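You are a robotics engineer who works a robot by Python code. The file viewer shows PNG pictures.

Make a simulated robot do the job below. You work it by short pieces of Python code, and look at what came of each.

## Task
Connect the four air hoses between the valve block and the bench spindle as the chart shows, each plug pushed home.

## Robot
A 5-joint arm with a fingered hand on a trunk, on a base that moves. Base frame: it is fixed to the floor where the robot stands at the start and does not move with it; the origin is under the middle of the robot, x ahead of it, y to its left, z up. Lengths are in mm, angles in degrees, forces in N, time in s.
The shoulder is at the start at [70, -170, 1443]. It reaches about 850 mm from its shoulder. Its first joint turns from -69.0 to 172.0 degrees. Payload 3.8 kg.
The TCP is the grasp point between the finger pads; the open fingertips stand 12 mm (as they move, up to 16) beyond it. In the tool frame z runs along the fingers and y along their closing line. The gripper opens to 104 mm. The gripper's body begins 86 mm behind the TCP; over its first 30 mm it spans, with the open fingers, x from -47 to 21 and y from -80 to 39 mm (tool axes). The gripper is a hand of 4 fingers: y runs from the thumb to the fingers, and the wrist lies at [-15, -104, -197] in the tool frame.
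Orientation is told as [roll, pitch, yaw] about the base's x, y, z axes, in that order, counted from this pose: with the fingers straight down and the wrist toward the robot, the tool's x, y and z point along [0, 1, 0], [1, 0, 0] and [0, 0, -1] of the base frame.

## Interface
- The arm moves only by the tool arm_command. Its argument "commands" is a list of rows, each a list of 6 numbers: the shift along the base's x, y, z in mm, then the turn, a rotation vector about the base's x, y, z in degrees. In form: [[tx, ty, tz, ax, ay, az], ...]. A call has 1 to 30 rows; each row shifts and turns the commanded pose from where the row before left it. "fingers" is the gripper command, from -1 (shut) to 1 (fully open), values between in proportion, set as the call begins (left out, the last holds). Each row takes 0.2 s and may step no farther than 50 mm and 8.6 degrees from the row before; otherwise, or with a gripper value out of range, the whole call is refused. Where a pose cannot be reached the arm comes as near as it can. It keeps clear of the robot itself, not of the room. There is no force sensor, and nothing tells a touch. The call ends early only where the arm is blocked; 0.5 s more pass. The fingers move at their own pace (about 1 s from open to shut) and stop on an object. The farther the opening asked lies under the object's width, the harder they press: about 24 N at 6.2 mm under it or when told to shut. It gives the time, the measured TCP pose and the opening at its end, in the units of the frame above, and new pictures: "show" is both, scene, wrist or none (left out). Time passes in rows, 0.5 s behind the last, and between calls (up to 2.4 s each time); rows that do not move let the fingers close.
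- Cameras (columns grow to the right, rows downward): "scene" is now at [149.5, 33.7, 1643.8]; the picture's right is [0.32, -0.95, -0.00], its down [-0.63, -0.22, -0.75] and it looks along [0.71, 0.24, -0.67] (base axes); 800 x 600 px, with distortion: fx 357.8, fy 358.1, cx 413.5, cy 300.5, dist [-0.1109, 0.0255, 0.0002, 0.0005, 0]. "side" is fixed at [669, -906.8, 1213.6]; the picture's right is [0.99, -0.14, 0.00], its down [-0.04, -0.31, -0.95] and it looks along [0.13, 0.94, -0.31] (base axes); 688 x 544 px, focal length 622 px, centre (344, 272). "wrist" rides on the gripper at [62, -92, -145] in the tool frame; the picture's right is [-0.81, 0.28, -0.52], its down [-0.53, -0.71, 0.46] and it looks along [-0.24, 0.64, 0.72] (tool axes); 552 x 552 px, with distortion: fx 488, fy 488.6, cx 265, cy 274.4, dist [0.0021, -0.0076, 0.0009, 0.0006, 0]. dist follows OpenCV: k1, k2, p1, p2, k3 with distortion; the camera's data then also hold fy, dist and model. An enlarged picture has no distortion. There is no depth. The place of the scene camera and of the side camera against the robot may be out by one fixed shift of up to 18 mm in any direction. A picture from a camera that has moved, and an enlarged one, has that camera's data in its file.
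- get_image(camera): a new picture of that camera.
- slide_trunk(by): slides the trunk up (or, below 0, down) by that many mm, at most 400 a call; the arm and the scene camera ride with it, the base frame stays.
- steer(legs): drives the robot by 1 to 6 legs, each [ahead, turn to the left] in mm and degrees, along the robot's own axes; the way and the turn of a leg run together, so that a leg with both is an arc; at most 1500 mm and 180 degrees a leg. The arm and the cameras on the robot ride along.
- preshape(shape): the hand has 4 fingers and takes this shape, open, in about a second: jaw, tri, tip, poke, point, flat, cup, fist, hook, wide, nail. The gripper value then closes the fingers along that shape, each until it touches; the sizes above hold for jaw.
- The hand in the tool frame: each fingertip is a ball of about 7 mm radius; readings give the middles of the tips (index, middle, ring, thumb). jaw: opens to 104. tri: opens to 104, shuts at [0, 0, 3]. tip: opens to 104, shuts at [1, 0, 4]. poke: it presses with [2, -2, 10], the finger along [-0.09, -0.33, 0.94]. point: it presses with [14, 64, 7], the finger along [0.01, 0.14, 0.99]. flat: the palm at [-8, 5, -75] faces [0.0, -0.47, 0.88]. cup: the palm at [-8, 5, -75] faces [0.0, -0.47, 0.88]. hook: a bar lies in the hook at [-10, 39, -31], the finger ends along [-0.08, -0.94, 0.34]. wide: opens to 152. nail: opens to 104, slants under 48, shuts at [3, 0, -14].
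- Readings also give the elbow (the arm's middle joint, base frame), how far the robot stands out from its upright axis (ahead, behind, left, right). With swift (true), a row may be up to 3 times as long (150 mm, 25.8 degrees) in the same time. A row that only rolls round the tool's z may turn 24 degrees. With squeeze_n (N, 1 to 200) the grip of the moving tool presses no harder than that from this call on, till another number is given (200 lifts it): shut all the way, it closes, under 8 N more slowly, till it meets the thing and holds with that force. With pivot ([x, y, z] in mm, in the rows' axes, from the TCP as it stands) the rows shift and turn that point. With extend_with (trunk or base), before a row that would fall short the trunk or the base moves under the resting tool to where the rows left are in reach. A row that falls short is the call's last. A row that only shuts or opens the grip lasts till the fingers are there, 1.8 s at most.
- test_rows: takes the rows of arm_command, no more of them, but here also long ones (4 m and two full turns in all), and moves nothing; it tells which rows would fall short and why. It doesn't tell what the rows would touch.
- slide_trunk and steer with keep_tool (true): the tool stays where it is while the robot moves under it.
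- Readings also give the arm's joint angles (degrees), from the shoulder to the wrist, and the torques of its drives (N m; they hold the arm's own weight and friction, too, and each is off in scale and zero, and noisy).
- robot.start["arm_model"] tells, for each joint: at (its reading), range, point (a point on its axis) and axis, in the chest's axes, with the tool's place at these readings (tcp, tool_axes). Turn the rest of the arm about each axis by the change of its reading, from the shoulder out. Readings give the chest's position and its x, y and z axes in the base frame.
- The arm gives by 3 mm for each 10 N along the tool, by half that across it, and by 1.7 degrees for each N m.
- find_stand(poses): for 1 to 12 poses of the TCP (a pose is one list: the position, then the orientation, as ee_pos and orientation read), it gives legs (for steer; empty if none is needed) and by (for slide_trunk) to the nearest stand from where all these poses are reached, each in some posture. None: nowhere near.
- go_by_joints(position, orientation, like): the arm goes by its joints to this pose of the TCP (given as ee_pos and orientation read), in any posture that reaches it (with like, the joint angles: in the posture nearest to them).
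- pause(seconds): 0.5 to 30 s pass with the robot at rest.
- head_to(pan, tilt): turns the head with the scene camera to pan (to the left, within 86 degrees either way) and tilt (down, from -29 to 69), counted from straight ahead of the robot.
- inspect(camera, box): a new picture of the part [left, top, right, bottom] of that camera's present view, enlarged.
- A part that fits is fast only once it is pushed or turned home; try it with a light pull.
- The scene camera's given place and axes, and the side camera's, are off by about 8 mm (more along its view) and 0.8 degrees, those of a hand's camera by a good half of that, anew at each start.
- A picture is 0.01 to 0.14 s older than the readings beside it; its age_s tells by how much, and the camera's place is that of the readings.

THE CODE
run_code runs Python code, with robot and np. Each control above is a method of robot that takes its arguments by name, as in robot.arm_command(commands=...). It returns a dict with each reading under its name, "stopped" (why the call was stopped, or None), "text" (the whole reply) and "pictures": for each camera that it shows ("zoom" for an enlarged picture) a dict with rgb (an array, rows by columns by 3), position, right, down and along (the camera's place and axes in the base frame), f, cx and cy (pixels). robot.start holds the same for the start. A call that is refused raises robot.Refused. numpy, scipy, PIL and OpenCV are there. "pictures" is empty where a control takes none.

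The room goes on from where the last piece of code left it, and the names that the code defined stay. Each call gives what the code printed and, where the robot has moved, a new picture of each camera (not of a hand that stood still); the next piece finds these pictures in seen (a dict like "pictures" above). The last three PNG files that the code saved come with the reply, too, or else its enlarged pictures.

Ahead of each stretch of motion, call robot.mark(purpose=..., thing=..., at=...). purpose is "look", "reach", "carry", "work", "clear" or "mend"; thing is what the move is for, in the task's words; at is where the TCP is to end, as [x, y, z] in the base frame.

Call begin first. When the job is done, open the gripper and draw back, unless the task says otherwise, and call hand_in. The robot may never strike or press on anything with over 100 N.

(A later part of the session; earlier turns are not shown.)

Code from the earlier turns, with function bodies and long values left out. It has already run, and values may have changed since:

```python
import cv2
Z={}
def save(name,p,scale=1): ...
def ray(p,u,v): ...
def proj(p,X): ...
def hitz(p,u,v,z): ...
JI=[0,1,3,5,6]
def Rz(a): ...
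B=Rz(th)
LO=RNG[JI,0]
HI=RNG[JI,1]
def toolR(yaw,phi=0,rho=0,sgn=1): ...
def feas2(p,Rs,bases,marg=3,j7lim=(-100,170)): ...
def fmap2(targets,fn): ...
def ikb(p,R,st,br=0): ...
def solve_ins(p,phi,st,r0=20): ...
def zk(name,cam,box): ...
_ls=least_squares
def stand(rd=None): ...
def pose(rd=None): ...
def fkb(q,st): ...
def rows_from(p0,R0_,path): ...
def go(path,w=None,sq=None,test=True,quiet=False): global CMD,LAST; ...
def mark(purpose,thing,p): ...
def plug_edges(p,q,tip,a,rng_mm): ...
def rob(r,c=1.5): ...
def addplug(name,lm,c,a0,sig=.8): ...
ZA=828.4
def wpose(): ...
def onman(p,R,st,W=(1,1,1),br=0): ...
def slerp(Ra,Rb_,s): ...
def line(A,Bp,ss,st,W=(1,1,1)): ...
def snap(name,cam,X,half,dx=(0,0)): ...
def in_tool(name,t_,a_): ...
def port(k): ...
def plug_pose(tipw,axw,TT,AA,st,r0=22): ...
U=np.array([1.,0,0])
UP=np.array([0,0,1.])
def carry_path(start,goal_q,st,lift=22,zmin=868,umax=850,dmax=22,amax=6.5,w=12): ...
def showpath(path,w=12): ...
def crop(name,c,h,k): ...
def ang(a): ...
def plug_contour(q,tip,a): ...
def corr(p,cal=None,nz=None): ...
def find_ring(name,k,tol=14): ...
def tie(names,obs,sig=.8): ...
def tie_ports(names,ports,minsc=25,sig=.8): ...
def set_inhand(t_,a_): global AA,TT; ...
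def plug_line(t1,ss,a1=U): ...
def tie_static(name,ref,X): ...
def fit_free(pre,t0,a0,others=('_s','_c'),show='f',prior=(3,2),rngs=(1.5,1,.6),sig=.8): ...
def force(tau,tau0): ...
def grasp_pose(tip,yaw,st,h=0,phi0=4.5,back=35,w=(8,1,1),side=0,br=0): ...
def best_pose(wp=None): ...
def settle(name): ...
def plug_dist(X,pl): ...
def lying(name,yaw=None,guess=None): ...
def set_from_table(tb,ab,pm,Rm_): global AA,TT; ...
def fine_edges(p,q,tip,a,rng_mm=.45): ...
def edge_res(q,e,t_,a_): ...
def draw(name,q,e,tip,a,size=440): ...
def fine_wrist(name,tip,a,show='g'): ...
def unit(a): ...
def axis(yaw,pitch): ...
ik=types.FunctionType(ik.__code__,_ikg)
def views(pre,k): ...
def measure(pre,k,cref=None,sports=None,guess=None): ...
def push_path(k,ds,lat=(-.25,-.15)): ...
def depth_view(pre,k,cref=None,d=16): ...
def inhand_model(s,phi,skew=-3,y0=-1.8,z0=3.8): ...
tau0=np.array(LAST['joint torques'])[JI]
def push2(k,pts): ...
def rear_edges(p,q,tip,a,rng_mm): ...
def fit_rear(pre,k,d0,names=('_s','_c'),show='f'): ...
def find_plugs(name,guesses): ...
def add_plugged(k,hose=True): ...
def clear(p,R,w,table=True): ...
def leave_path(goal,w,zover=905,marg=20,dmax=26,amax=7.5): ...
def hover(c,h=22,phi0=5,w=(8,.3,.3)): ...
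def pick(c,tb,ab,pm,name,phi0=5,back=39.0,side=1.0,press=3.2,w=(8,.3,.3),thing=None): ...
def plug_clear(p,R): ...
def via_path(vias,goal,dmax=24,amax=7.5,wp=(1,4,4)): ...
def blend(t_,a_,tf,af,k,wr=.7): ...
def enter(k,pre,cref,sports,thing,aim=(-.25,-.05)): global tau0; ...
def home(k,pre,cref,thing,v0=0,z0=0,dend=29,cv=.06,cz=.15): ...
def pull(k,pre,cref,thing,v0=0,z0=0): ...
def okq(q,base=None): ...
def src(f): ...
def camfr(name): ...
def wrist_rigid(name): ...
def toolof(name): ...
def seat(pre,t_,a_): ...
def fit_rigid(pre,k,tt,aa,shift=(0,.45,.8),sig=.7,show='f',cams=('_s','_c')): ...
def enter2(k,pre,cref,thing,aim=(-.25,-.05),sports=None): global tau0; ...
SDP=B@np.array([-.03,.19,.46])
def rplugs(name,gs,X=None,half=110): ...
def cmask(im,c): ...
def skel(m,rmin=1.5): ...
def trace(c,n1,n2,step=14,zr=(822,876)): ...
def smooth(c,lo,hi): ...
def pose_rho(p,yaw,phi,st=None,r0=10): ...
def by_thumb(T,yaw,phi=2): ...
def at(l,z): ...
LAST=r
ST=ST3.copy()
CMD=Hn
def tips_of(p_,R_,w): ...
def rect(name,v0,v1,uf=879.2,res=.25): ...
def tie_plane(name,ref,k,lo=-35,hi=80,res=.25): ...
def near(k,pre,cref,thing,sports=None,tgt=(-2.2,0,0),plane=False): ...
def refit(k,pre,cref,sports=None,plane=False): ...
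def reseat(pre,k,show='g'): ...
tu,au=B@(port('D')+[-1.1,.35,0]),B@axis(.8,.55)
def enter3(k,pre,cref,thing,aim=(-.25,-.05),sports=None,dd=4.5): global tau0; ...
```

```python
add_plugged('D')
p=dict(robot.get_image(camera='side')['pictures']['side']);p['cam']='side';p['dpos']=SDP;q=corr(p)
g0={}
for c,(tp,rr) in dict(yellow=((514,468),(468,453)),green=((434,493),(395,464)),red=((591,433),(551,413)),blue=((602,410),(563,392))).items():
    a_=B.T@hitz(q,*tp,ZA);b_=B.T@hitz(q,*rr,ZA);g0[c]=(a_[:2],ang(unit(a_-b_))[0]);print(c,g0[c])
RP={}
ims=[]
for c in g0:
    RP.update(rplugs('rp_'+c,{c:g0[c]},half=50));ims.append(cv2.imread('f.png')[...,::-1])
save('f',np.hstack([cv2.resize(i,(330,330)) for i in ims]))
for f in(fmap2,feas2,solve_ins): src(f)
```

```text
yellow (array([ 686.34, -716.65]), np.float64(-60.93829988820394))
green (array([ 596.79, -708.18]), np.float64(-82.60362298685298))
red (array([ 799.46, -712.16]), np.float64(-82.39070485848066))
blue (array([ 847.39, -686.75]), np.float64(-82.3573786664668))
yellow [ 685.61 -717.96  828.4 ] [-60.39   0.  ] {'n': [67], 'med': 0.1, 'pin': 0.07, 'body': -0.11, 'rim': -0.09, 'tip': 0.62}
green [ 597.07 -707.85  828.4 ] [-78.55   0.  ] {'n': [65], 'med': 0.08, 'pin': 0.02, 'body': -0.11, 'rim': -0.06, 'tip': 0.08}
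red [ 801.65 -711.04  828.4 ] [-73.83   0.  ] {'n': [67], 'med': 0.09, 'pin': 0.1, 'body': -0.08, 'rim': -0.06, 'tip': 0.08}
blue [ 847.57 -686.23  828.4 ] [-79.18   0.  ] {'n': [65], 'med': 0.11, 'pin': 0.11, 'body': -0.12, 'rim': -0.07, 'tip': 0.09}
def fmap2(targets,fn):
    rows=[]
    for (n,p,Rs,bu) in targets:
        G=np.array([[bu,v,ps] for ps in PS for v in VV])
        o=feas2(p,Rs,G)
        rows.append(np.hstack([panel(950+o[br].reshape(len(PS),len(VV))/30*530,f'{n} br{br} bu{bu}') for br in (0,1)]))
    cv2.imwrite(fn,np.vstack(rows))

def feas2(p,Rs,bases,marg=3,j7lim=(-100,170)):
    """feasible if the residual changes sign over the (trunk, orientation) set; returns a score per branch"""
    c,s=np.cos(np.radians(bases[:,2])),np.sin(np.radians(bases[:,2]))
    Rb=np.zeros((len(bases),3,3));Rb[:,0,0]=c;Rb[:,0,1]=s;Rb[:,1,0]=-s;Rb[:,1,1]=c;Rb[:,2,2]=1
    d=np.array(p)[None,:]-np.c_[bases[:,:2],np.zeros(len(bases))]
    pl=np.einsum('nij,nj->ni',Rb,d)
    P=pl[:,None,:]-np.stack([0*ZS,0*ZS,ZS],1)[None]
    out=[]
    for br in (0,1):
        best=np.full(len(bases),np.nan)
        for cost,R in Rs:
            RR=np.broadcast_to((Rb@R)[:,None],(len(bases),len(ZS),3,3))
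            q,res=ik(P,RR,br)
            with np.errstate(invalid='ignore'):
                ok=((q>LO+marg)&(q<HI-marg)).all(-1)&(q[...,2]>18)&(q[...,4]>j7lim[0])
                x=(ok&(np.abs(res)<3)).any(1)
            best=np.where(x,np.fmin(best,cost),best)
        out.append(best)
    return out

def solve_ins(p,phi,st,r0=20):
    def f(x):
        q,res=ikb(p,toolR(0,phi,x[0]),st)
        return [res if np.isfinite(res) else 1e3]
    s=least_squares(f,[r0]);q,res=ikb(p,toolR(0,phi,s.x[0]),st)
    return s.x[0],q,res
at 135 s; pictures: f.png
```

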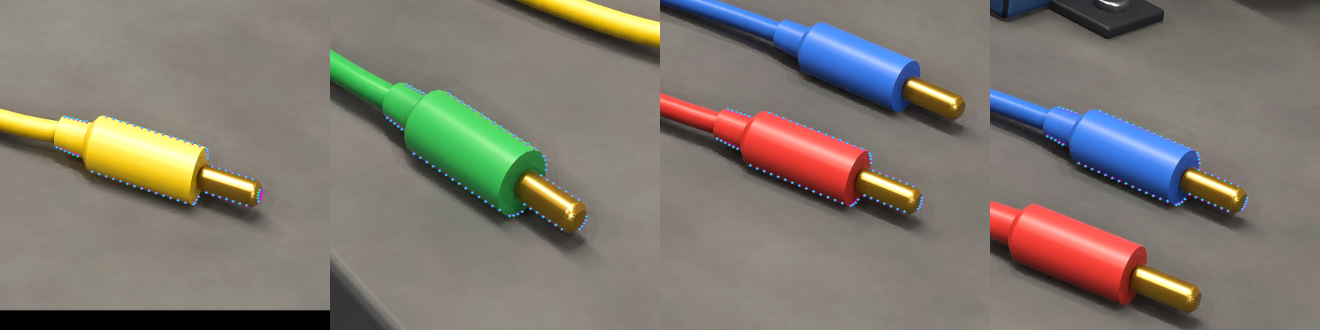

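```python
def ikv(p,R,S4,br=0):
    c,s=np.cos(np.radians(S4[:,2])),np.sin(np.radians(S4[:,2]));Rb=np.zeros((len(S4),3,3));Rb[:,0,0]=c;Rb[:,0,1]=s;Rb[:,1,0]=-s;Rb[:,1,1]=c;Rb[:,2,2]=1
    return ik(np.einsum('nij,nj->ni',Rb,np.array(p)-S4[:,[0,1,3]]),Rb@R,br)
def cross0(fn,xs,S4,br=0):
    Q,Rr=zip(*[ikv(*fn(x),S4,br) for x in xs]);Q=np.array(Q);Rr=np.array(Rr);out=np.full(len(S4),np.nan);qo=np.full((len(S4),5),np.nan)
    with np.errstate(invalid='ignore'):
        for i in np.argsort(-np.abs(np.array(xs[:-1])+np.array(xs[1:]))):
            m=(Rr[i]*Rr[i+1]<=0);t=np.where(m,Rr[i]/(Rr[i]-Rr[i+1]+1e-12),0)
            qq=Q[i]+(Q[i+1]-Q[i])*t[:,None];m&=((qq>LO+3)&(qq<HI-2)).all(1)&(qq[:,2]>20)&(qq[:,1]>2)
            out=np.where(m,xs[i]+(xs[i+1]-xs[i])*t,out);qo[m]=qq[m]
    return out,qo
BU=np.arange(200,421,20);BV=np.arange(-420,41,20);PSI=np.arange(-40,56,5);ZZ=np.arange(1160,1490,20)
S4=np.array(np.meshgrid(BU,BV,PSI,ZZ,indexing='ij')).reshape(4,-1).T.astype(float);shp=(len(BU),len(BV),len(PSI),len(ZZ));print(shp)
import time;t0=time.time();PK={};IN={}
for c,(t,a) in RP.items():
    g=t-39*a+[0,0,4.6];yw=ang(a)[0]
    PK[c]=cross0(lambda x:(g,toolR(yw+x,6,0)),[-20,-14,-9,-4,0,4,9,14,20],S4)
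    print(c,np.isfinite(PK[c][0]).sum(),(np.abs(PK[c][0])<7).sum(),time.time()-t0)
TTn=np.array([39.5,-3.3,7.5])
for k in('LOCK','FREE','BLOW','COOL'):
    o=[cross0(lambda x:(port(k)+d*U-toolR(0,5,x)@TTn,toolR(0,5,x)),[-6,0,6,12,17,22,27],S4) for d in(-16,28)]
    IN[k]=(np.where(np.isfinite(o[0][0]),o[1][0],np.nan),o[1][1]);print(k,np.isfinite(IN[k][0]).sum(),time.time()-t0)
```

```text
(12, 24, 20, 17)
yellow 2561 899 1.7783119678497314
green 2039 711 3.1504526138305664
red 985 362 4.379406929016113
blue 510 151 5.546677350997925
LOCK 15121 7.156893968582153
FREE 16154 8.728174448013306
BLOW 16610 10.363722085952759
COOL 16310 11.892716646194458
at 135 s; pictures: none, as the robot has not moved
```

```python
pairs=[('red','LOCK'),('yellow','FREE'),('blue','BLOW'),('green','COOL')]
def okbase(S4):
    ok=np.ones(len(S4),bool);c,s=np.cos(np.radians(S4[:,2])),np.sin(np.radians(S4[:,2]))
    for L in [(570,115),(570,180),(610,115),(570,-718),(610,-718),(570,-794)]:
        d=np.array(L)-S4[:,:2];x=c*d[:,0]+s*d[:,1];y=-s*d[:,0]+c*d[:,1];ok&=~((x<285+30)&(x>-300)&(np.abs(y)<309+30))
    return ok
OKB=okbase(S4)
for c,k in pairs:
    with np.errstate(invalid='ignore'):
        m=(np.abs(PK[c][0])<8)&OKB
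    print(c,m.sum(),'bu',S4[m,0].min(),S4[m,0].max(),'bv',S4[m,1].min(),S4[m,1].max(),'psi',S4[m,2].min(),S4[m,2].max(),'z',S4[m,3].min(),S4[m,3].max())
    mm=m&np.isfinite(IN[k][0]);print('   same trunk height:',mm.sum())
    idx=np.nonzero(m)[0];idx=idx[np.argsort(np.abs(PK[c][0][idx]))][:400:40]
    for i in idx: print('    ',S4[i],round(PK[c][0][i],1),np.round(PK[c][1][i]),'| ins',round(IN[k][0][i],1),np.round(IN[k][1][i]))
```

```text
red 253 bu 200.0 420.0 bv -420.0 -100.0 psi 0.0 25.0 z 1160.0 1480.0
   same trunk height: 0
     [ 420. -400.   10. 1480.] -0.0 [  13.   13.   54. -102.  169.] | ins nan [nan nan nan nan nan]
     [ 400. -400.   10. 1440.] 1.2 [  13.   14.   62. -111.  167.] | ins nan [nan nan nan nan nan]
     [ 360. -400.   10. 1440.] -2.4 [  23.   14.   47. -106.  169.] | ins nan [nan nan nan nan nan]
     [ 400. -340.    5. 1440.] -3.6 [  19.   16.   52. -106.  164.] | ins nan [nan nan nan nan nan]
     [ 420. -260.    0. 1420.] -4.9 [  21.   20.   51. -106.  157.] | ins nan [nan nan nan nan nan]
     [ 420. -280.    0. 1420.] -6.3 [  20.   19.   53. -108.  160.] | ins nan [nan nan nan nan nan]
     [ 320. -400.   15. 1400.] 7.7 [  21.   18.   56. -112.  161.] | ins nan [nan nan nan nan nan]
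yellow 626 bu 200.0 420.0 bv -420.0 40.0 psi -5.0 55.0 z 1160.0 1480.0
   same trunk height: 115
     [ 220. -380.   15. 1420.] -0.0 [  15.   21.   59. -108.  156.] | ins nan [nan nan nan nan nan]
     [ 260. -100.    5. 1360.] -0.4 [ 31.  38.  28. -87. 130.] | ins 18.7 [ 33.  21.  56. -85.  86.]
     [ 280. -300.   10. 1460.] 0.9 [ 11.  23.  55. -97. 151.] | ins nan [nan nan nan nan nan]
     [ 240. -160.    5. 1360.] 1.5 [ 25.  34.  45. -98. 134.] | ins 23.6 [ 37.  16.  52. -86.  88.]
     [ 320. -260.    5. 1440.] 2.0 [   6.   25.   65. -100.  146.] | ins nan [nan nan nan nan nan]
     [ 420. -320.    5. 1480.] -2.5 [ -10.   19.   77. -100.  158.] | ins nan [nan nan nan nan nan]
     [ 200. -300.   10. 1360.] -3.1 [  23.   26.   57. -112.  148.] | ins nan [nan nan nan nan nan]
     [ 200.  -80.   10. 1240.] -3.4 [ 41.  47.  29. -99. 125.] | ins 15.9 [ 45.  29.  55. -96.  82.]
     [ 240.  -40.    5. 1260.] 3.9 [ 37.  46.  33. -93. 117.] | ins 15.0 [ 41.  28.  59. -94.  80.]
     [ 340. -280.    5. 1480.] -4.5 [  7.  22.  56. -95. 153.] | ins nan [nan nan nan nan nan]
blue 102 bu 260.0 420.0 bv -420.0 -180.0 psi 0.0 20.0 z 1220.0 1480.0
   same trunk height: 43
     [ 340. -280.   10. 1360.] 0.1 [  41.   24.   28. -104.  160.] | ins 21.1 [  13.   17.   91. -103.   99.]
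     [ 300. -220.   15. 1280.] 3.1 [  47.   35.   25. -107.  150.] | ins nan [nan nan nan nan nan]
     [ 360. -380.   15. 1440.] 5.9 [ 33.  17.  27. -96. 166.] | ins nan [nan nan nan nan nan]
green 483 bu 200.0 420.0 bv -400.0 40.0 psi -15.0 55.0 z 1160.0 1480.0
   same trunk height: 16
     [ 280. -320.    0. 1440.] 0.0 [   7.   16.   70. -111.  164.] | ins nan [nan nan nan nan nan]
     [ 360. -280.   -5. 1460.] 0.6 [  -2.   18.   74. -106.  160.] | ins nan [nan nan nan nan nan]
     [ 300. -300.    0. 1480.] 1.3 [   6.   16.   61. -101.  162.] | ins nan [nan nan nan nan nan]
     [ 400. -200.  -10. 1480.] 2.0 [  1.  22.  63. -95. 152.] | ins 26.4 [ 21.  10.  57. -72.  80.]
     [ 220. -300.    5. 1480.] 2.7 [ 20.  18.  39. -94. 161.] | ins nan [nan nan nan nan nan]
     [ 340. -260.   -5. 1440.] 3.2 [   1.   20.   75. -108.  156.] | ins nan [nan nan nan nan nan]
     [ 260. -340.    5. 1480.] 3.8 [   8.   15.   58. -102.  165.] | ins nan [nan nan nan nan nan]
     [ 200. -240.    0. 1420.] -4.7 [  30.   21.   35. -100.  159.] | ins nan [nan nan nan nan nan]
     [ 420. -340.   -5. 1480.] -5.3 [ -11.   13.   81. -106.  169.] | ins nan [nan nan nan nan nan]
     [ 240. -200.   -5. 1400.] -5.8 [  26.   23.   46. -105.  155.] | ins nan [nan nan nan nan nan]
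at 135 s; pictures: none, as the robot has not moved
```

```python
def pickcost(c,t,a,S4,phi=6):
    g=t-39*a+[0,0,4.6];yw=ang(a)[0];best=np.full(len(S4),np.inf);bq=np.full((len(S4),5),np.nan);bx=np.full((len(S4),2),np.nan)
    for rho in(-3,-1.5,0,1.5,3):
        sk,qq=cross0(lambda x:(g,toolR(yw+x,phi,rho)),[-14,-9,-4,0,4,9,14],S4)
        cst=np.where(np.isfinite(sk),((sk+1)/9)**2+(rho/2.5)**2+(np.maximum(0,32-qq[:,2])/10)**2,np.inf);m=cst<best;best[m]=cst[m];bq[m]=qq[m];bx[m]=np.c_[sk,np.full(len(sk),rho)][m]
    return best,bx,bq
PC={c:pickcost(c,*RP[c],S4) for c in RP}
IC={k:np.where(np.isfinite(IN[k][0]),(np.maximum(0,IN[k][0]-19)/5)**2+(np.maximum(0,35-IN[k][1][:,2])/10)**2,np.inf) for k in IN}
C8=[np.where(OKB,x,np.inf).reshape(shp) for c,k in pairs for x in(PC[c][0],IC[k])]
names8=[x for pr in pairs for x in pr]
# one stand, trunk free
M=np.array([x.min(3) for x in C8]);tot=M.sum(0)
for i in np.argsort(tot.ravel())[:8]:
    a,b,c_=np.unravel_index(i,tot.shape);print(BU[a],BV[b],PSI[c_],np.round(M[:,a,b,c_],2),[int(ZZ[x[a,b,c_].argmin()]) for x in C8])
print('heading free per pair')
M2=np.array([(M[2*j]+M[2*j+1]) for j in range(4)]);tot2=M2.min(3).sum(0)
for i in np.argsort(tot2.ravel())[:10]:
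    a,b=np.unravel_index(i,tot2.shape);hs=M2[:,a,b].argmin(1);print(BU[a],BV[b],PSI[hs],np.round(M2[:,a,b].min(1),2),[int(ZZ[x[a,b,hs[j//2]].argmin()]) for j,x in enumerate(C8)])
```

```text
200 -420 -40 [inf inf inf inf inf inf inf inf] [1160, 1160, 1160, 1160, 1160, 1160, 1160, 1160]
200 -420 -35 [inf inf inf inf inf inf inf inf] [1160, 1160, 1160, 1160, 1160, 1160, 1160, 1160]
200 -420 -30 [inf inf inf inf inf inf inf inf] [1160, 1160, 1160, 1160, 1160, 1160, 1160, 1160]
200 -420 -25 [inf inf inf inf inf inf inf inf] [1160, 1160, 1160, 1160, 1160, 1160, 1160, 1160]
200 -420 -20 [inf inf inf inf inf inf inf inf] [1160, 1160, 1160, 1160, 1160, 1160, 1160, 1160]
200 -420 -15 [inf inf inf inf inf inf inf inf] [1160, 1160, 1160, 1160, 1160, 1160, 1160, 1160]
200 -420 -10 [inf inf inf inf inf inf inf inf] [1160, 1160, 1160, 1160, 1160, 1160, 1160, 1160]
200 -420 -5 [inf inf inf inf inf inf inf inf] [1160, 1160, 1160, 1160, 1160, 1160, 1160, 1160]
heading free per pair
240 -220 [15 10 25  0] [0.83 0.82 2.29 1.08] [1240, 1300, 1420, 1280, 1200, 1300, 1460, 1240]
260 -200 [15 10 20 -5] [0.79 0.89 2.19 2.01] [1280, 1320, 1440, 1300, 1220, 1300, 1400, 1240]
240 -180 [20  5 25  0] [0.78 1.08 3.46 0.71] [1200, 1300, 1360, 1260, 1160, 1280, 1440, 1220]
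280 -200 [15  5 15 -5] [1.52 1.22 2.01 1.38] [1300, 1320, 1420, 1300, 1240, 1300, 1440, 1240]
280 -240 [15 10 15  0] [1.73 0.73 2.73 1.2 ] [1340, 1320, 1480, 1320, 1280, 1320, 1480, 1280]
220 -240 [20 10 30  5] [0.65 1.65 2.81 1.45] [1240, 1300, 1400, 1280, 1180, 1300, 1460, 1240]
240 -200 [15  5 25  0] [1.73 1.61 2.35 1.  ] [1240, 1300, 1360, 1280, 1180, 1300, 1440, 1220]
260 -260 [15 10 20  0] [2.12 1.44 1.35 1.8 ] [1300, 1320, 1460, 1300, 1260, 1320, 1480, 1260]
280 -220 [15 10 20 -5] [1.58 1.24 1.79 2.13] [1320, 1320, 1460, 1320, 1240, 1320, 1440, 1260]
300 -220 [10 10 15 -5] [3.53 1.12 0.75 1.62] [1320, 1320, 1480, 1320, 1280, 1320, 1460, 1280]
at 135 s; pictures: none, as the robot has not moved
```

```python
PS2=np.arange(-15,36,2.5);Z2=np.arange(1140,1490,10)
def table(bu,bv):
    S_=np.array([[bu,bv,ps,z] for ps in PS2 for z in Z2],float);out=[]
    pc={c:pickcost(c,*RP[c],S_)[0].reshape(len(PS2),len(Z2)) for c in RP};ic={}
    for k in('LOCK','FREE','BLOW','COOL'):
        o=[cross0(lambda x:(port(k)+d*U-toolR(0,4,x)@TTn,toolR(0,4,x)),[-6,0,6,12,17,22,27],S_) for d in(-16,28)]
        ic[k]=(np.isfinite(o[0][0])&np.isfinite(o[1][0])&(o[1][1][:,2]>26)).reshape(len(PS2),len(Z2))
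    rg=lambda m:'%4d-%4d'%(Z2[m].min(),Z2[m].max()) if m.any() else '    .    '
    print('base',bu,bv,'  '.join('%-9s %-9s'%p for p in pairs))
    for i,ps in enumerate(PS2):
        if any((pc[c][i]<2).any() for c in RP): print('  %5.1f     '%ps,'  '.join(rg(pc[c][i]<2)+' '+rg(ic[k][i]) for c,k in pairs),'' if okbase(np.array([[bu,bv,ps,0]]))[0] else 'LEG')
for b in[(260,-200),(300,-200),(300,-260),(340,-220),(340,-280),(380,-260),(380,-320)]: table(*b)
```

```text
-2.5          .         .          .         .          .         .      1380-1480 1230-1390 LEG
    0.0          .         .      1330-1370     .          .     1260-1400  1430-1480 1240-1400 LEG
    2.5          .         .      1320-1410 1280-1320      .     1270-1430  1470-1480 1240-1420 
    5.0          .         .      1340-1430 1280-1440      .     1270-1440      .     1250-1430 
    7.5          .     1300-1360  1390-1440 1290-1470      .     1270-1450      .     1250-1440 
   10.0          .     1300-1460  1440-1450 1290-1470      .     1280-1460      .     1260-1450 
   12.5      1240-1270 1310-1480  1460-1460 1300-1480      .     1280-1470      .     1260-1460 
   15.0      1250-1300 1310-1480      .     1300-1480      .     1290-1480      .     1260-1460 
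   17.5      1240-1270 1320-1480      .     1310-1480      .     1290-1480      .     1270-1470 
   22.5          .     1330-1480      .     1320-1480  1200-1200 1300-1480      .     1290-1480 
base 300 -200 red       LOCK       yellow    FREE       blue      BLOW       green     COOL     
  -12.5          .         .          .         .          .         .      1400-1400     .     
  -10.0          .         .          .         .          .         .      1390-1460     .     
   -7.5          .         .          .         .          .         .      1390-1480 1260-1340 
   -5.0          .         .          .         .          .         .      1390-1480 1260-1440 LEG
   -2.5          .         .      1350-1390     .          .     1280-1400  1440-1480 1260-1450 LEG
    0.0          .         .      1330-1430     .          .     1290-1470  1480-1480 1270-1460 LEG
    2.5          .         .      1350-1460 1300-1420      .     1290-1480      .     1270-1470 LEG
    5.0          .         .      1410-1480 1310-1480      .     1290-1480      .     1270-1480 LEG
    7.5      1290-1300 1320-1420  1440-1470 1310-1480      .     1300-1480      .     1280-1480 LEG
   10.0      1290-1340 1320-1480  1470-1480 1310-1480      .     1300-1480      .     1280-1480 
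   12.5      1310-1350 1330-1480      .     1320-1480      .     1300-1480      .     1280-1480 
   15.0          .     1330-1480      .     1320-1480  1240-1270 1310-1480      .     1290-1480 
   17.5          .     1340-1480      .     1330-1480  1270-1270 1310-1480      .     1290-1480 
base 300 -260 red       LOCK       yellow    FREE       blue      BLOW       green     COOL     
  -10.0          .         .          .         .          .         .      1430-1430     .     
   -7.5          .         .          .         .          .         .      1420-1480     .     
   -5.0          .         .          .         .          .         .      1410-1480     .     
   -2.5          .         .          .         .          .         .      1420-1480 1290-1340 
    0.0          .         .      1380-1410     .          .         .      1430-1480 1290-1460 
    2.5          .         .      1370-1460     .          .     1300-1370  1480-1480 1290-1480 
    5.0      1320-1330     .      1380-1480     .          .     1310-1470      .     1300-1480 
    7.5      1330-1360     .      1410-1480 1320-1370      .     1310-1480      .     1300-1480 
   10.0      1320-1370     .      1450-1480 1320-1480  1290-1290 1320-1480      .     1300-1480 
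   12.5      1340-1380 1330-1360      .     1330-1480  1300-1300 1320-1480      .     1310-1480 
   15.0          .     1340-1470      .     1330-1480  1310-1310 1330-1480      .     1310-1480 
   17.5          .     1340-1480      .     1340-1480  1320-1320 1330-1480      .     1320-1480 
base 340 -220 red       LOCK       yellow    FREE       blue      BLOW       green     COOL     
  -12.5          .         .          .         .          .         .      1410-1460     .     
  -10.0          .         .          .         .          .         .      1400-1480     .     
   -7.5          .         .          .         .          .         .      1410-1480 1290-1380 
   -5.0          .         .      1370-1380     .          .         .      1420-1480 1290-1480 
   -2.5          .         .      1350-1440     .          .     1310-1390  1470-1480 1290-1480 
    0.0          .         .      1370-1480     .          .     1310-1480      .     1300-1480 LEG
    2.5      1330-1360     .      1400-1480 1320-1380      .     1310-1480      .     1300-1480 LEG
    5.0      1330-1390     .      1440-1480 1330-1480  1290-1310 1320-1480      .     1300-1480 LEG
    7.5      1340-1390 1340-1350  1480-1480 1330-1480  1310-1330 1320-1480      .     1300-1480 LEG
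   10.0      1390-1420 1340-1470      .     1330-1480  1320-1320 1320-1480      .     1310-1480 LEG
base 340 -280 red       LOCK       yellow    FREE       blue      BLOW       green     COOL     
  -10.0          .         .          .         .          .         .      1430-1470     .     
   -7.5          .         .          .         .          .         .      1430-1480     .     
   -5.0          .         .          .         .          .         .      1430-1480     .     
   -2.5          .         .          .         .          .         .      1430-1480 1310-1330 
    0.0          .         .      1390-1450     .          .         .      1450-1480 1310-1460 
    2.5      1360-1380     .      1390-1480     .          .         .          .     1320-1480 
    5.0      1360-1410     .      1390-1480     .      1320-1340 1330-1450      .     1320-1480 
    7.5      1370-1430     .      1420-1480     .      1330-1360 1330-1480      .     1320-1480 
   10.0      1380-1430     .      1470-1480 1340-1420  1330-1370 1340-1480      .     1330-1480 
   12.5      1420-1440     .          .     1340-1480  1350-1390 1340-1480      .     1330-1480 LEG
base 380 -260 red       LOCK       yellow    FREE       blue      BLOW       green     COOL     
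  -12.5          .         .          .         .          .         .      1430-1480     .     
  -10.0          .         .          .         .          .         .      1420-1480     .     
   -7.5          .         .          .         .          .         .      1420-1480     .     
   -5.0          .         .      1400-1410     .          .         .      1420-1480 1320-1400 
   -2.5          .         .      1390-1470     .          .         .      1460-1480 1320-1480 
    0.0      1380-1410     .      1380-1480     .      1340-1350 1330-1370      .     1320-1480 
    2.5      1380-1440     .      1390-1480     .      1350-1380 1330-1480      .     1320-1480 
    5.0      1380-1450     .      1440-1480     .      1350-1400 1340-1480      .     1330-1480 
    7.5      1400-1460     .      1480-1480 1340-1440  1360-1420 1340-1480      .     1330-1480 
   10.0      1450-1460     .          .     1350-1480  1380-1410 1340-1480      .     1330-1480 LEG
   12.5          .     1350-1370      .     1350-1480  1420-1420 1340-1480      .     1330-1480 LEG
base 380 -320 red       LOCK       yellow    FREE       blue      BLOW       green     COOL     
  -10.0          .         .          .         .          .         .      1450-1450     .     
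   -7.5          .         .          .         .          .         .      1440-1480     .     
   -5.0          .         .          .         .          .         .      1440-1480     .     
   -2.5          .         .          .         .          .         .      1440-1480     .     
    0.0      1400-1400     .      1420-1440     .          .         .      1430-1480     .     
    2.5      1400-1450     .      1410-1480     .      1380-1390     .      1460-1480 1330-1430 
    5.0      1400-1470     .      1400-1480     .      1370-1420     .          .     1340-1480 
    7.5      1400-1480     .      1410-1480     .      1380-1430 1340-1380      .     1340-1480 
   10.0      1410-1480     .      1440-1480     .      1390-1440 1350-1480      .     1340-1480 
   12.5      1460-1480     .      1480-1480     .      1410-1450 1350-1480      .     1350-1480
at 135 s; pictures: none, as the robot has not moved
```

```python
def rho_at(p,yaw,phi,st,r0=0):
    s=_ls(lambda x:[np.nan_to_num(ikb(p,toolR(yaw,phi,x[0]-50),st)[1],nan=500)],[r0+50.]);q,res=ikb(p,toolR(yaw,phi,s.x[0]-50),st)
    return (s.x[0]-50,q) if abs(res)<.1 else (np.nan,q)
def show(st):
    print('stand',st)
    for c,k in pairs:
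        t,a=RP[c];g=t-39*a+[0,0,4.6];yw=ang(a)[0];o=[rho_at(g,yw+sk,6,st) for sk in(-8,0,8)]
        i1=rho_at(port(k)-55*U+[0,-3,3],0,4,st,20);i2=rho_at(port(k)-11*U+[0,-3,3],0,4,st,20)
        print('  %-6s rho'%c,np.round([x[0] for x in o],1),np.round(o[1][1]),'|',k,round(i1[0],1),np.round(i1[1]),round(i2[0],1),np.round(i2[1]))
for z in(1340,1380,1420,1460): show(np.array([325,-255,10,z]))
for z in(1380,1440): show(np.array([325,-255,3,z]))
print(robot.start['arm_model'])
```

```text
stand [ 325 -255   10 1340]
  red    rho [-5.9 -4.6 -2.7] [  32.   29.   41. -112.  151.] | LOCK 28.2 [  11.    9.  101. -110.  100.] 28.4 [  18.    9.   90. -107.   99.]
  yellow rho [-19.  -15.4 -12.3] [   4.   32.   77. -126.  146.] | FREE 22.8 [  10.   15.  101. -110.  100.] 23.6 [  18.   14.   90. -106.   98.]
  blue   rho [nan nan  3.] [nan nan nan nan nan] | BLOW 17.5 [   9.   20.  100. -108.   99.] 18.9 [  17.   19.   89. -105.   97.]
  green  rho [-40.2 -34.6 -28.6] [   7.   29.   61. -138.  155.] | COOL 12.4 [   8.   25.   98. -106.   98.] 14.3 [  16.   24.   87. -103.   95.]
stand [ 325 -255   10 1380]
  red    rho [-1.1 -1.8 -0.4] [  35.   27.   30. -101.  153.] | LOCK 28.7 [  10.    9.   95. -102.  101.] 28.8 [ 17.   9.  84. -99. 100.]
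  yellow rho [-16.4 -12.8  -9.6] [   4.   30.   70. -117.  148.] | FREE 23.6 [   9.   14.   94. -102.  100.] 24.3 [ 16.  14.  84. -99.  98.]
  blue   rho [nan nan nan] [nan nan nan nan nan] | BLOW 18.6 [   8.   19.   93. -101.   99.] 19.8 [ 16.  18.  83. -98.  97.]
  green  rho [-36.  -31.5 -25.6] [   9.   27.   52. -128.  157.] | COOL 13.8 [  7.  24.  91. -99.  99.] 15.5 [ 15.  23.  81. -95.  96.]
stand [ 325 -255   10 1420]
  red    rho [nan nan 2.8] [nan nan nan nan nan] | LOCK 29.2 [  9.   8.  87. -94. 101.] 29.3 [ 17.   8.  76. -91. 100.]
  yellow rho [-13.4  -9.8  -6.6] [   6.   28.   62. -108.  149.] | FREE 24.4 [  8.  13.  87. -94. 100.] 25.0 [ 16.  13.  76. -91.  99.]
  blue   rho [nan nan nan] [nan nan nan nan nan] | BLOW 19.8 [  8.  18.  86. -93. 100.] 20.8 [ 16.  17.  75. -90.  97.]
  green  rho [-30.1 -27.7 -22.3] [  12.   25.   42. -117.  158.] | COOL 15.3 [  7.  22.  84. -91.  99.] 16.8 [ 15.  21.  73. -87.  96.]
stand [ 325 -255   10 1460]
  red    rho [nan nan nan] [nan nan nan nan nan] | LOCK 29.7 [ 10.   8.  79. -86. 101.] 29.9 [ 18.   8.  67. -83. 100.]
  yellow rho [-9.6 -6.5 -3.5] [  8.  26.  52. -97. 150.] | FREE 25.3 [  9.  12.  78. -86. 100.] 25.8 [ 17.  12.  67. -82.  99.]
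  blue   rho [nan nan nan] [nan nan nan nan nan] | BLOW 21.0 [  8.  17.  77. -85. 100.] 21.9 [ 17.  16.  65. -81.  97.]
  green  rho [  nan -22.9 -18.5] [  16.   24.   29. -104.  160.] | COOL 16.8 [  8.  21.  75. -83.  99.] 18.2 [ 17.  20.  63. -79.  96.]
stand [ 325 -255    3 1380]
  red    rho [nan 6.3 8.2] [  32.   23.   42. -101.  152.] | LOCK 34.2 [  14.    3.   90. -100.   95.] 34.3 [ 21.   3.  79. -97.  94.]
  yellow rho [-5.8 -2.5 -0.1] [   5.   27.   77. -114.  145.] | FREE 29.4 [  13.    8.   90. -100.   94.] 30.0 [ 21.   8.  79. -97.  93.]
  blue   rho [nan nan nan] [nan nan nan nan nan] | BLOW 24.6 [ 13.  13.  89. -99.  92.] 25.8 [ 21.  12.  77. -95.  91.]
  green  rho [-26.  -19.5 -13.6] [   7.   25.   67. -127.  157.] | COOL 20.0 [ 13.  17.  87. -97.  91.] 21.7 [ 21.  16.  75. -93.  89.]
stand [ 325 -255    3 1440]
  red    rho [nan nan nan] [nan nan nan nan nan] | LOCK 34.5 [ 13.   3.  78. -88.  95.] 34.6 [ 22.   3.  66. -84.  94.]
  yellow rho [-1.9  1.2  3.7] [   7.   24.   65. -100.  146.] | FREE 30.1 [ 13.   7.  78. -88.  94.] 30.6 [ 22.   7.  66. -84.  93.]
  blue   rho [nan nan nan] [nan nan nan nan nan] | BLOW 25.7 [ 13.  12.  77. -87.  93.] 26.8 [ 22.  11.  64. -83.  91.]
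  green  rho [-20.4 -14.9  -9.2] [   9.   22.   54. -112.  159.] | COOL 21.6 [ 13.  16.  75. -85.  92.] 23.1 [ 22.  15.  62. -81.  90.]
{'at': [-53.0, 132.92, 0.0, 87.5, 0.0, 2.5, 132.92], 'range': [[-66.0, 170.0], [-23.0, 147.0], [0.0, 0.0], [2.0, 144.0], [0.0, 0.0], [-115.0, 115.0], [-172.0, 172.0]], 'point': [[69.9, -100.0, 0.1], [69.9, -169.2, 0.1], [125.3, -243.8, 41.9], [272.4, -417.8, 115.7], [344.4, -442.4, 58.1], [464.9, -448.6, -92.3], [498.0, -448.6, -136.2]], 'axis': [[0.0, -1.0, 0.0003], [-0.6019, 0.0002, 0.7986], [0.0, 0.0, 0.0], [0.5848, 0.6811, 0.4406], [0.0, 0.0, 0.0], [0.5848, 0.6811, 0.4406], [0.6018, -0.0001, -0.7986]], 'slides': [False, False, False, False, False, False, False], 'tcp': [569.3, -433.6, -289.5], 'tool_axes': [[-0.0001, 1.0, -0.0002], [1.0, 0.0001, 0.0], [0.0, -0.0002, -1.0]]}
at 135 s; pictures: none, as the robot has not moved
```

```python
S5=np.array(np.meshgrid(np.arange(330,421,10),np.arange(-360,-219,10),np.arange(2,15,1.),np.arange(1370,1481,10),indexing='ij')).reshape(4,-1).T.astype(float)
pc={c:pickcost(c,*RP[c],S5) for c in('red','yellow','blue')}
il=cross0(lambda x:(port('LOCK')-16*U-toolR(0,4,x)@TTn,toolR(0,4,x)),[12,20,26,32,38,44],S5)
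tot=sum(pc[c][0] for c in pc)+np.where(np.isfinite(il[0]),((il[0]-25)/8)**2,np.inf)+np.where(okbase(S5),0,np.inf)
for i in np.argsort(tot)[:12]: print(S5[i],round(tot[i],2),[np.round(pc[c][1][i],1).tolist() for c in pc],round(il[0][i],1),np.round(il[1][i]),np.round(pc['blue'][2][i]),np.round(pc['yellow'][2][i]))
print()
tot=pc['red'][0]+pc['blue'][0]+np.where(np.isfinite(il[0]),((il[0]-25)/8)**2,np.inf)+np.where(okbase(S5),0,np.inf)
for i in np.argsort(tot)[:6]: print(S5[i],round(tot[i],2),[np.round(pc[c][1][i],1).tolist() for c in pc],round(il[0][i],1),np.round(il[1][i]))
```

```text
[ 420. -270.    4. 1440.] 3.79 [[3.9, 0.0], [8.6, -1.5], [-1.6, 1.5]] 35.1 [ -4.   2.  98. -91.  97.] [ 31.  19.  31. -96. 162.] [ -14.   26.   86. -101.  147.]
[ 420. -260.    3. 1430.] 3.98 [[3.2, 0.0], [10.2, -1.5], [-2.5, 1.5]] 34.7 [ -3.   3. 100. -93.  96.] [ 31.  19.  32. -97. 162.] [ -14.   27.   87. -102.  145.]
[ 410. -270.    4. 1430.] 4.0 [[3.2, 0.0], [9.4, -1.5], [-2.8, 1.5]] 35.1 [ -2.   2.  99. -93.  96.] [ 33.  19.  29. -96. 163.] [ -13.   26.   87. -103.  146.]
[ 420. -270.    4. 1430.] 4.15 [[2.2, -1.5], [10.6, -1.5], [-2.9, 0.0]] 35.1 [ -4.   2. 100. -93.  97.] [ 32.  19.  31. -98. 163.] [ -15.   27.   89. -102.  146.]
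[ 410. -260.    3. 1420.] 4.22 [[2.4, 0.0], [10.9, -1.5], [-3.9, 1.5]] 34.6 [ -2.   3. 100. -95.  95.] [ 34.  19.  30. -98. 162.] [ -13.   27.   89. -103.  144.]
[ 420. -250.    2. 1420.] 4.31 [[2.4, 0.0], [7.7, -3.0], [-3.7, 1.5]] 34.2 [ -3.   3. 101. -95.  95.] [ 32.  20.  33. -99. 161.] [ -12.   28.   87. -105.  145.]
[ 420. -270.    4. 1450.] 4.35 [[2.3, 0.0], [6.9, -1.5], [-0.1, 3.0]] 35.2 [ -4.   2.  96. -89.  97.] [ 30.  19.  30. -93. 161.] [ -12.   25.   82. -100.  148.]
[ 420. -260.    3. 1440.] 4.41 [[1.6, 0.0], [8.2, -1.5], [-1.0, 3.0]] 34.7 [ -3.   2.  98. -91.  96.] [ 30.  19.  32. -95. 161.] [ -13.   26.   84. -101.  146.]
[ 390. -280.    5. 1410.] 4.47 [[3.7, 0.0], [11.1, -1.5], [-2.1, 1.5]] 35.3 [  1.   2.  99. -97.  97.] [  34.   19.   32. -100.  163.] [ -12.   27.   91. -107.  145.]
[ 410. -270.    4. 1420.] 4.49 [[4.6, 0.0], [11.3, -1.5], [-4.3, 0.0]] 35.0 [ -2.   2. 101. -95.  96.] [ 34.  19.  28. -99. 164.] [ -14.   27.   90. -104.  145.]
[ 420. -260.    3. 1420.] 4.49 [[4.7, 0.0], [8.4, -3.0], [-4.0, 0.0]] 34.7 [ -3.   3. 102. -95.  96.] [  32.   19.   32. -100.  162.] [ -13.   27.   88. -105.  146.]
[ 410. -270.    4. 1440.] 4.49 [[1.7, 0.0], [7.5, -1.5], [-1.3, 3.0]] 35.1 [ -2.   2.  97. -91.  96.] [ 32.  19.  29. -93. 162.] [ -12.   26.   84. -102.  147.]

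[ 400. -240.    3. 1380.] 1.55 [[3.8, -1.5], [nan, nan], [-3.8, 0.0]] 32.2 [   1.    5.  106. -104.   95.]
[ 410. -240.    3. 1400.] 1.6 [[3.6, -1.5], [nan, nan], [-4.1, 0.0]] 32.3 [  -1.    5.  104. -100.   96.]
[ 420. -240.    2. 1400.] 1.61 [[2.7, -1.5], [nan, nan], [-3.6, 0.0]] 33.0 [  -3.    4.  105. -100.   95.]
[ 420. -240.    3. 1410.] 1.64 [[4.7, -1.5], [nan, nan], [-2.2, 0.0]] 32.4 [ -3.   5. 104. -98.  96.]
[ 390. -250.    4. 1380.] 1.64 [[3.8, -1.5], [nan, nan], [-4.0, 0.0]] 32.6 [   2.    5.  104. -103.   96.]
[ 410. -240.    3. 1390.] 1.66 [[5.2, -1.5], [nan, nan], [-1.9, 0.0]] 32.2 [  -1.    5.  106. -102.   96.]
at 135 s; pictures: none, as the robot has not moved
```

```python
zk('leg','scene',[340,270,540,420]);zk('leg2','side',[0,250,344,544])
for n in('leg','leg2'):
    qq=corr(Z[n]);im=Z[n]['rgb'].copy()
    for (u_,v_) in[(570,115),(570,180),(570,-718)]:
        for z_ in range(0,800,25):
            uv=proj(qq,B@np.array([u_,v_,z_]))[0];cv2.circle(im,tuple(np.round(uv).astype(int)),2,(255,255,0),-1)
    save('d' if n=='leg' else 'f',im)
```

```text
at 135 s; pictures: d.png, f.png
```

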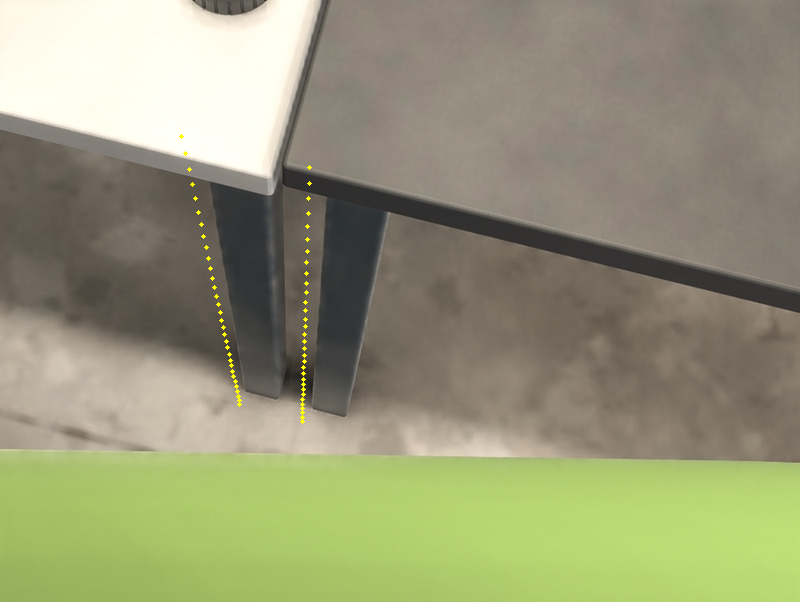

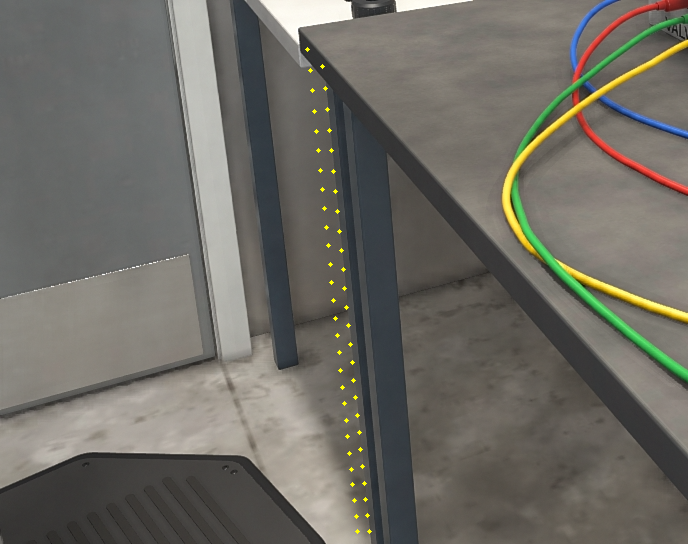

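```python
qq=corr(Z['leg'])
for uv in[(313,409),(347,416),(244,391),(279,398)]: print(uv,B.T@hitz(qq,*uv,0))
q2=corr(Z['leg2'])
for uv in [(387,155),(417,543),(358,120),(385,543)]:
    o,d=ray(q2,*uv);o=B.T@o;d=B.T@d
    print(uv,[np.round(o+d*(v_-o[1])/d[1]) for v_ in(70,105)])
c,s=np.cos(np.radians(ST[2])),np.sin(np.radians(ST[2]))
for zz in(150,180,210,240,270):
    P=[B.T@hitz(q2,*uv,zz) for uv in[(0,490),(90,452),(245,455),(326,543)]]
    print(zz,[(round(c*(p_[0]-ST[0])+s*(p_[1]-ST[1])),round(-s*(p_[0]-ST[0])+c*(p_[1]-ST[1]))) for p_ in P])
print(robot.start['text'][:1500])
```

```text
(313, 409) [584.07 106.97   0.  ]
(347, 416) [585.86  72.11   0.  ]
(244, 391) [584.11 179.13   0.  ]
(279, 398) [586.17 142.99   0.  ]
(387, 155) [array([620.,  70., 676.]), array([630., 105., 660.])]
(417, 543) [array([618.,  70., 146.]), array([628., 105., 114.])]
(358, 120) [array([592.,  70., 723.]), array([601., 105., 709.])]
(385, 543) [array([578.,  70., 164.]), array([587., 105., 132.])]
150 [(28, 389), (142, 386), (297, 232), (297, 4)]
180 [(21, 346), (132, 344), (283, 194), (283, -28)]
210 [(15, 303), (122, 301), (268, 155), (268, -60)]
240 [(8, 260), (113, 258), (254, 117), (254, -91)]
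270 [(1, 217), (103, 215), (240, 79), (240, -123)]
time_s: 0.0
ee_pos: [570.5, -434.3, 1153.7]
orientation: [0.0, 0.0, 0.1]
width: 103.7
shape: jaw
fingertips: [[6.3, 58.0, 3.0], [-10.8, 58.6, 4.1], [-28.3, 59.5, -0.7], [0.3, -58.5, 2.0]]
joint angles: [-53.0, 132.9, 0.0, 87.5, 0.0, 2.5, 132.9]
joint torques: [14.3, 6.89, -0.33, -2.62, 0.11, -0.46, 0.0]
elbow: [271.6, -417.4, 1559.2]
trunk travel left (down, up): [-895.0, 45.0]
robot x, y, heading: [4.6, -2.3, 0.0]
stands out: [646.0, 272.0, 309.0, 507.0]
chest position: [1.2, -0.4, 1442.7]
chest axes: [[1.0, 0.0, -0.0001], [0.0, 1.0, 0.0003], [0.0001, -0.0003, 1.0]]
head pan, tilt: [18.9, 41.7]
at 135 s; pictures: none, as the robot has not moved
```

```python
OCT=np.array([(272,165),(125,309),(-125,309),(-272,165),(-272,-165),(-125,-309),(125,-309),(272,-165)],float)
LEGS=np.array([(585,72),(585,107),(621,72),(585,143),(585,179),(580,-700),(620,-700),(580,-740)],float)
def drive(st,legs,n=12):
    x,y,h=st[:3];out=[(x,y,h)]
    for d,a in legs:
        for i in range(n):
            hm=np.radians(h+a/n/2);x+=d/n*np.cos(hm);y+=d/n*np.sin(hm);h+=a/n;out.append((x,y,h))
    return np.array(out)
def legclear(s):
    P=(OCT@Rz(s[2])[:2,:2].T+s[:2]).astype(np.float32)
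    return min(-cv2.pointPolygonTest(P.reshape(-1,1,2),(float(a),float(b)),True) for a,b in LEGS)
STR=np.array([395,-257,3.5,1400.]);s0=stand();print(s0)
def mklegs(x): return [[-25,x[0]],[x[1],0],[70,x[2]]]
s_=_ls(lambda x:drive(ST,mklegs(x))[-1]-STR[:3],[-75.,300,65]);legs=mklegs(s_.x);print(legs)
tr_=drive(ST,legs);print([round(legclear(s)) for s in tr_])
ph,Rh,x,qh=grasp_pose(RP['red'][0],ang(RP['red'][1])[0],STR,phi0=6,back=39,w=(8,.3,1.2),h=22);print(ph,x,qh)
# travel posture
def travel(q0,ztarget,st):
    def f(x):
        p_,R_=fkb(x,st);p0=fkb(q0,st)[0];return np.r_[(p_[:2]-p0[:2])/15,(p_[2]-ztarget)/2,(x-q0)/12,max(0,-110-x[3])]
    return _ls(f,q0).x
qt=travel(qh,915,ST);pt,Rt=fkb(qt,ST);print(qt,pt,Rt)
for s in tr_[::3]:
    p_,R_=fkb(qt,np.r_[s,1400]);print(np.round(s),np.round(p_),round(clear(p_,R_,30)))
```

```text
[ 231.32   47.     13.75 1273.2 ]
[[-25, np.float64(-79.0349923020575)], [np.float64(308.62939312340455), 0], [70, np.float64(68.84499230205753)]]
[78, 85, 87, 73, 61, 54, 50, 56, 62, 64, 52, 45, 42, 38, 38, 38, 38, 38, 38, 38, 38, 38, 38, 41, 56, 54, 65, 74, 80, 82, 81, 77, 69, 58, 53, 60, 65]
[ 790.67 -673.2   854.94] [ 5.72  6.01 -0.33] [  16.84   24.38   63.48 -112.45  149.68]
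[  -6.81   42.25  121.43 -110.35  150.15] [ 722.66 -298.28  914.59] [[ 0.68 -0.39  0.62]
 [-0.43 -0.9  -0.09]
 [ 0.59 -0.2  -0.78]]
[230.  47.  14.] [ 723. -298. 1041.] 170
[224.  47.  -6.] [ 571. -445. 1041.] 199
[218.  49. -26.] [ 378. -531. 1041.] 199
[213.  52. -46.] [ 168. -547. 1041.] 199
[210.  57. -65.] [ -36. -492. 1041.] 199
[242. -13. -65.] [  -4. -562. 1041.] 199
[274. -83. -65.] [  28. -632. 1041.] 199
[ 306. -153.  -65.] [  61. -702. 1041.] 199
[ 338. -223.  -65.] [  93. -772. 1041.] 199
[ 348. -238.  -48.] [ 276. -835. 1041.] 199
[ 361. -249.  -31.] [ 469. -840. 1041.] 199
[ 378. -255.  -14.] [ 656. -789. 1041.] 118
[ 395. -257.    4.] [ 818. -684. 1041.] 66
at 135 s; pictures: none, as the robot has not moved
```

```python
STR[3]=1410
qt=travel(qh,912,ST);pt,Rt=fkb(qt,ST)
pth=leave_path((pt,Rt),30)
print([np.round(ikb(*a,ST)[0]).astype(int).tolist() for a in pth])
print(robot.test_rows(commands=rows_from(*CMD,pth))['text'])
```

```text
12 clear [4, 4, 8, 16, 19, 24, 25, 25, 29, 37, 52, 61] z [872, 875, 884, 896, 899, 904, 906, 904, 901, 901, 906, 912]
[[31, 27, 75, -107, 93], [31, 27, 75, -107, 93], [31, 28, 77, -109, 93], [31, 28, 79, -112, 93], [28, 29, 84, -111, 95], [22, 30, 92, -109, 100], [16, 32, 100, -107, 109], [10, 34, 106, -107, 118], [5, 36, 110, -107, 127], [0, 39, 114, -108, 137], [-4, 41, 118, -109, 146], [-7, 42, 121, -110, 150]]
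every row is in reach
fingertips at the last pose, as now bent (base frame): [[792.0, -22.0, 913.0], [779.0, -18.0, 905.0], [723.0, -14.0, 951.0], [786.0, 1.0, 915.0]]
at 135 s; pictures: scene, wrist, side
```

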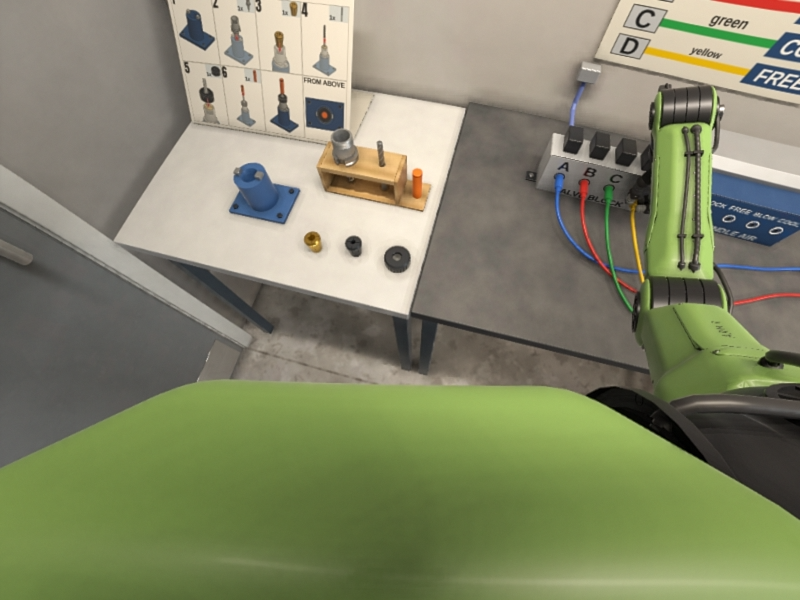

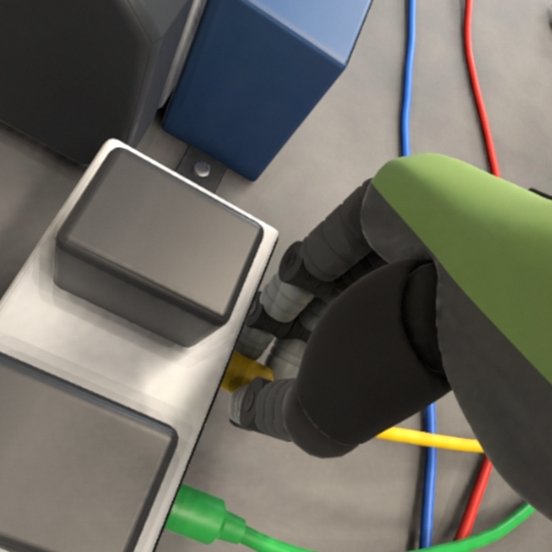

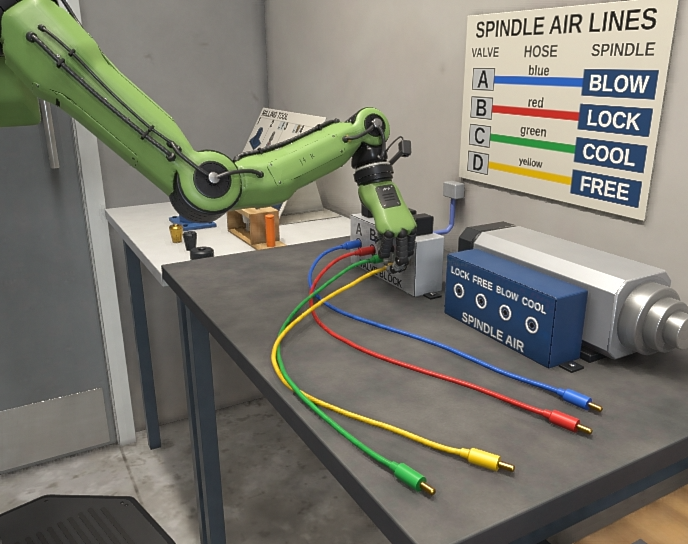

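```python
mark('clear','yellow hose plug in port D',pt)
go(pth,w=30,quiet=True)
snap('dchk_s','side',port('C')-20*U,110)
dz=1410-stand()[3]
r=robot.slide_trunk(by=round(dz));LAST=r;ST=ST+[0,0,0,round(dz)];CMD=(CMD[0]+round(dz)*UP,CMD[1]);print(stand(),pose()[0]-CMD[0])
mark('look','the floor to the right, before driving',CMD[0])
r=robot.head_to(pan=-86,tilt=30);LAST=r
```

```text
[ 230.48   46.8    13.69 1409.6 ] [ 1.01 -1.15  0.41]
at 142 s; pictures: scene, wrist, side, 767_zoom.png
```

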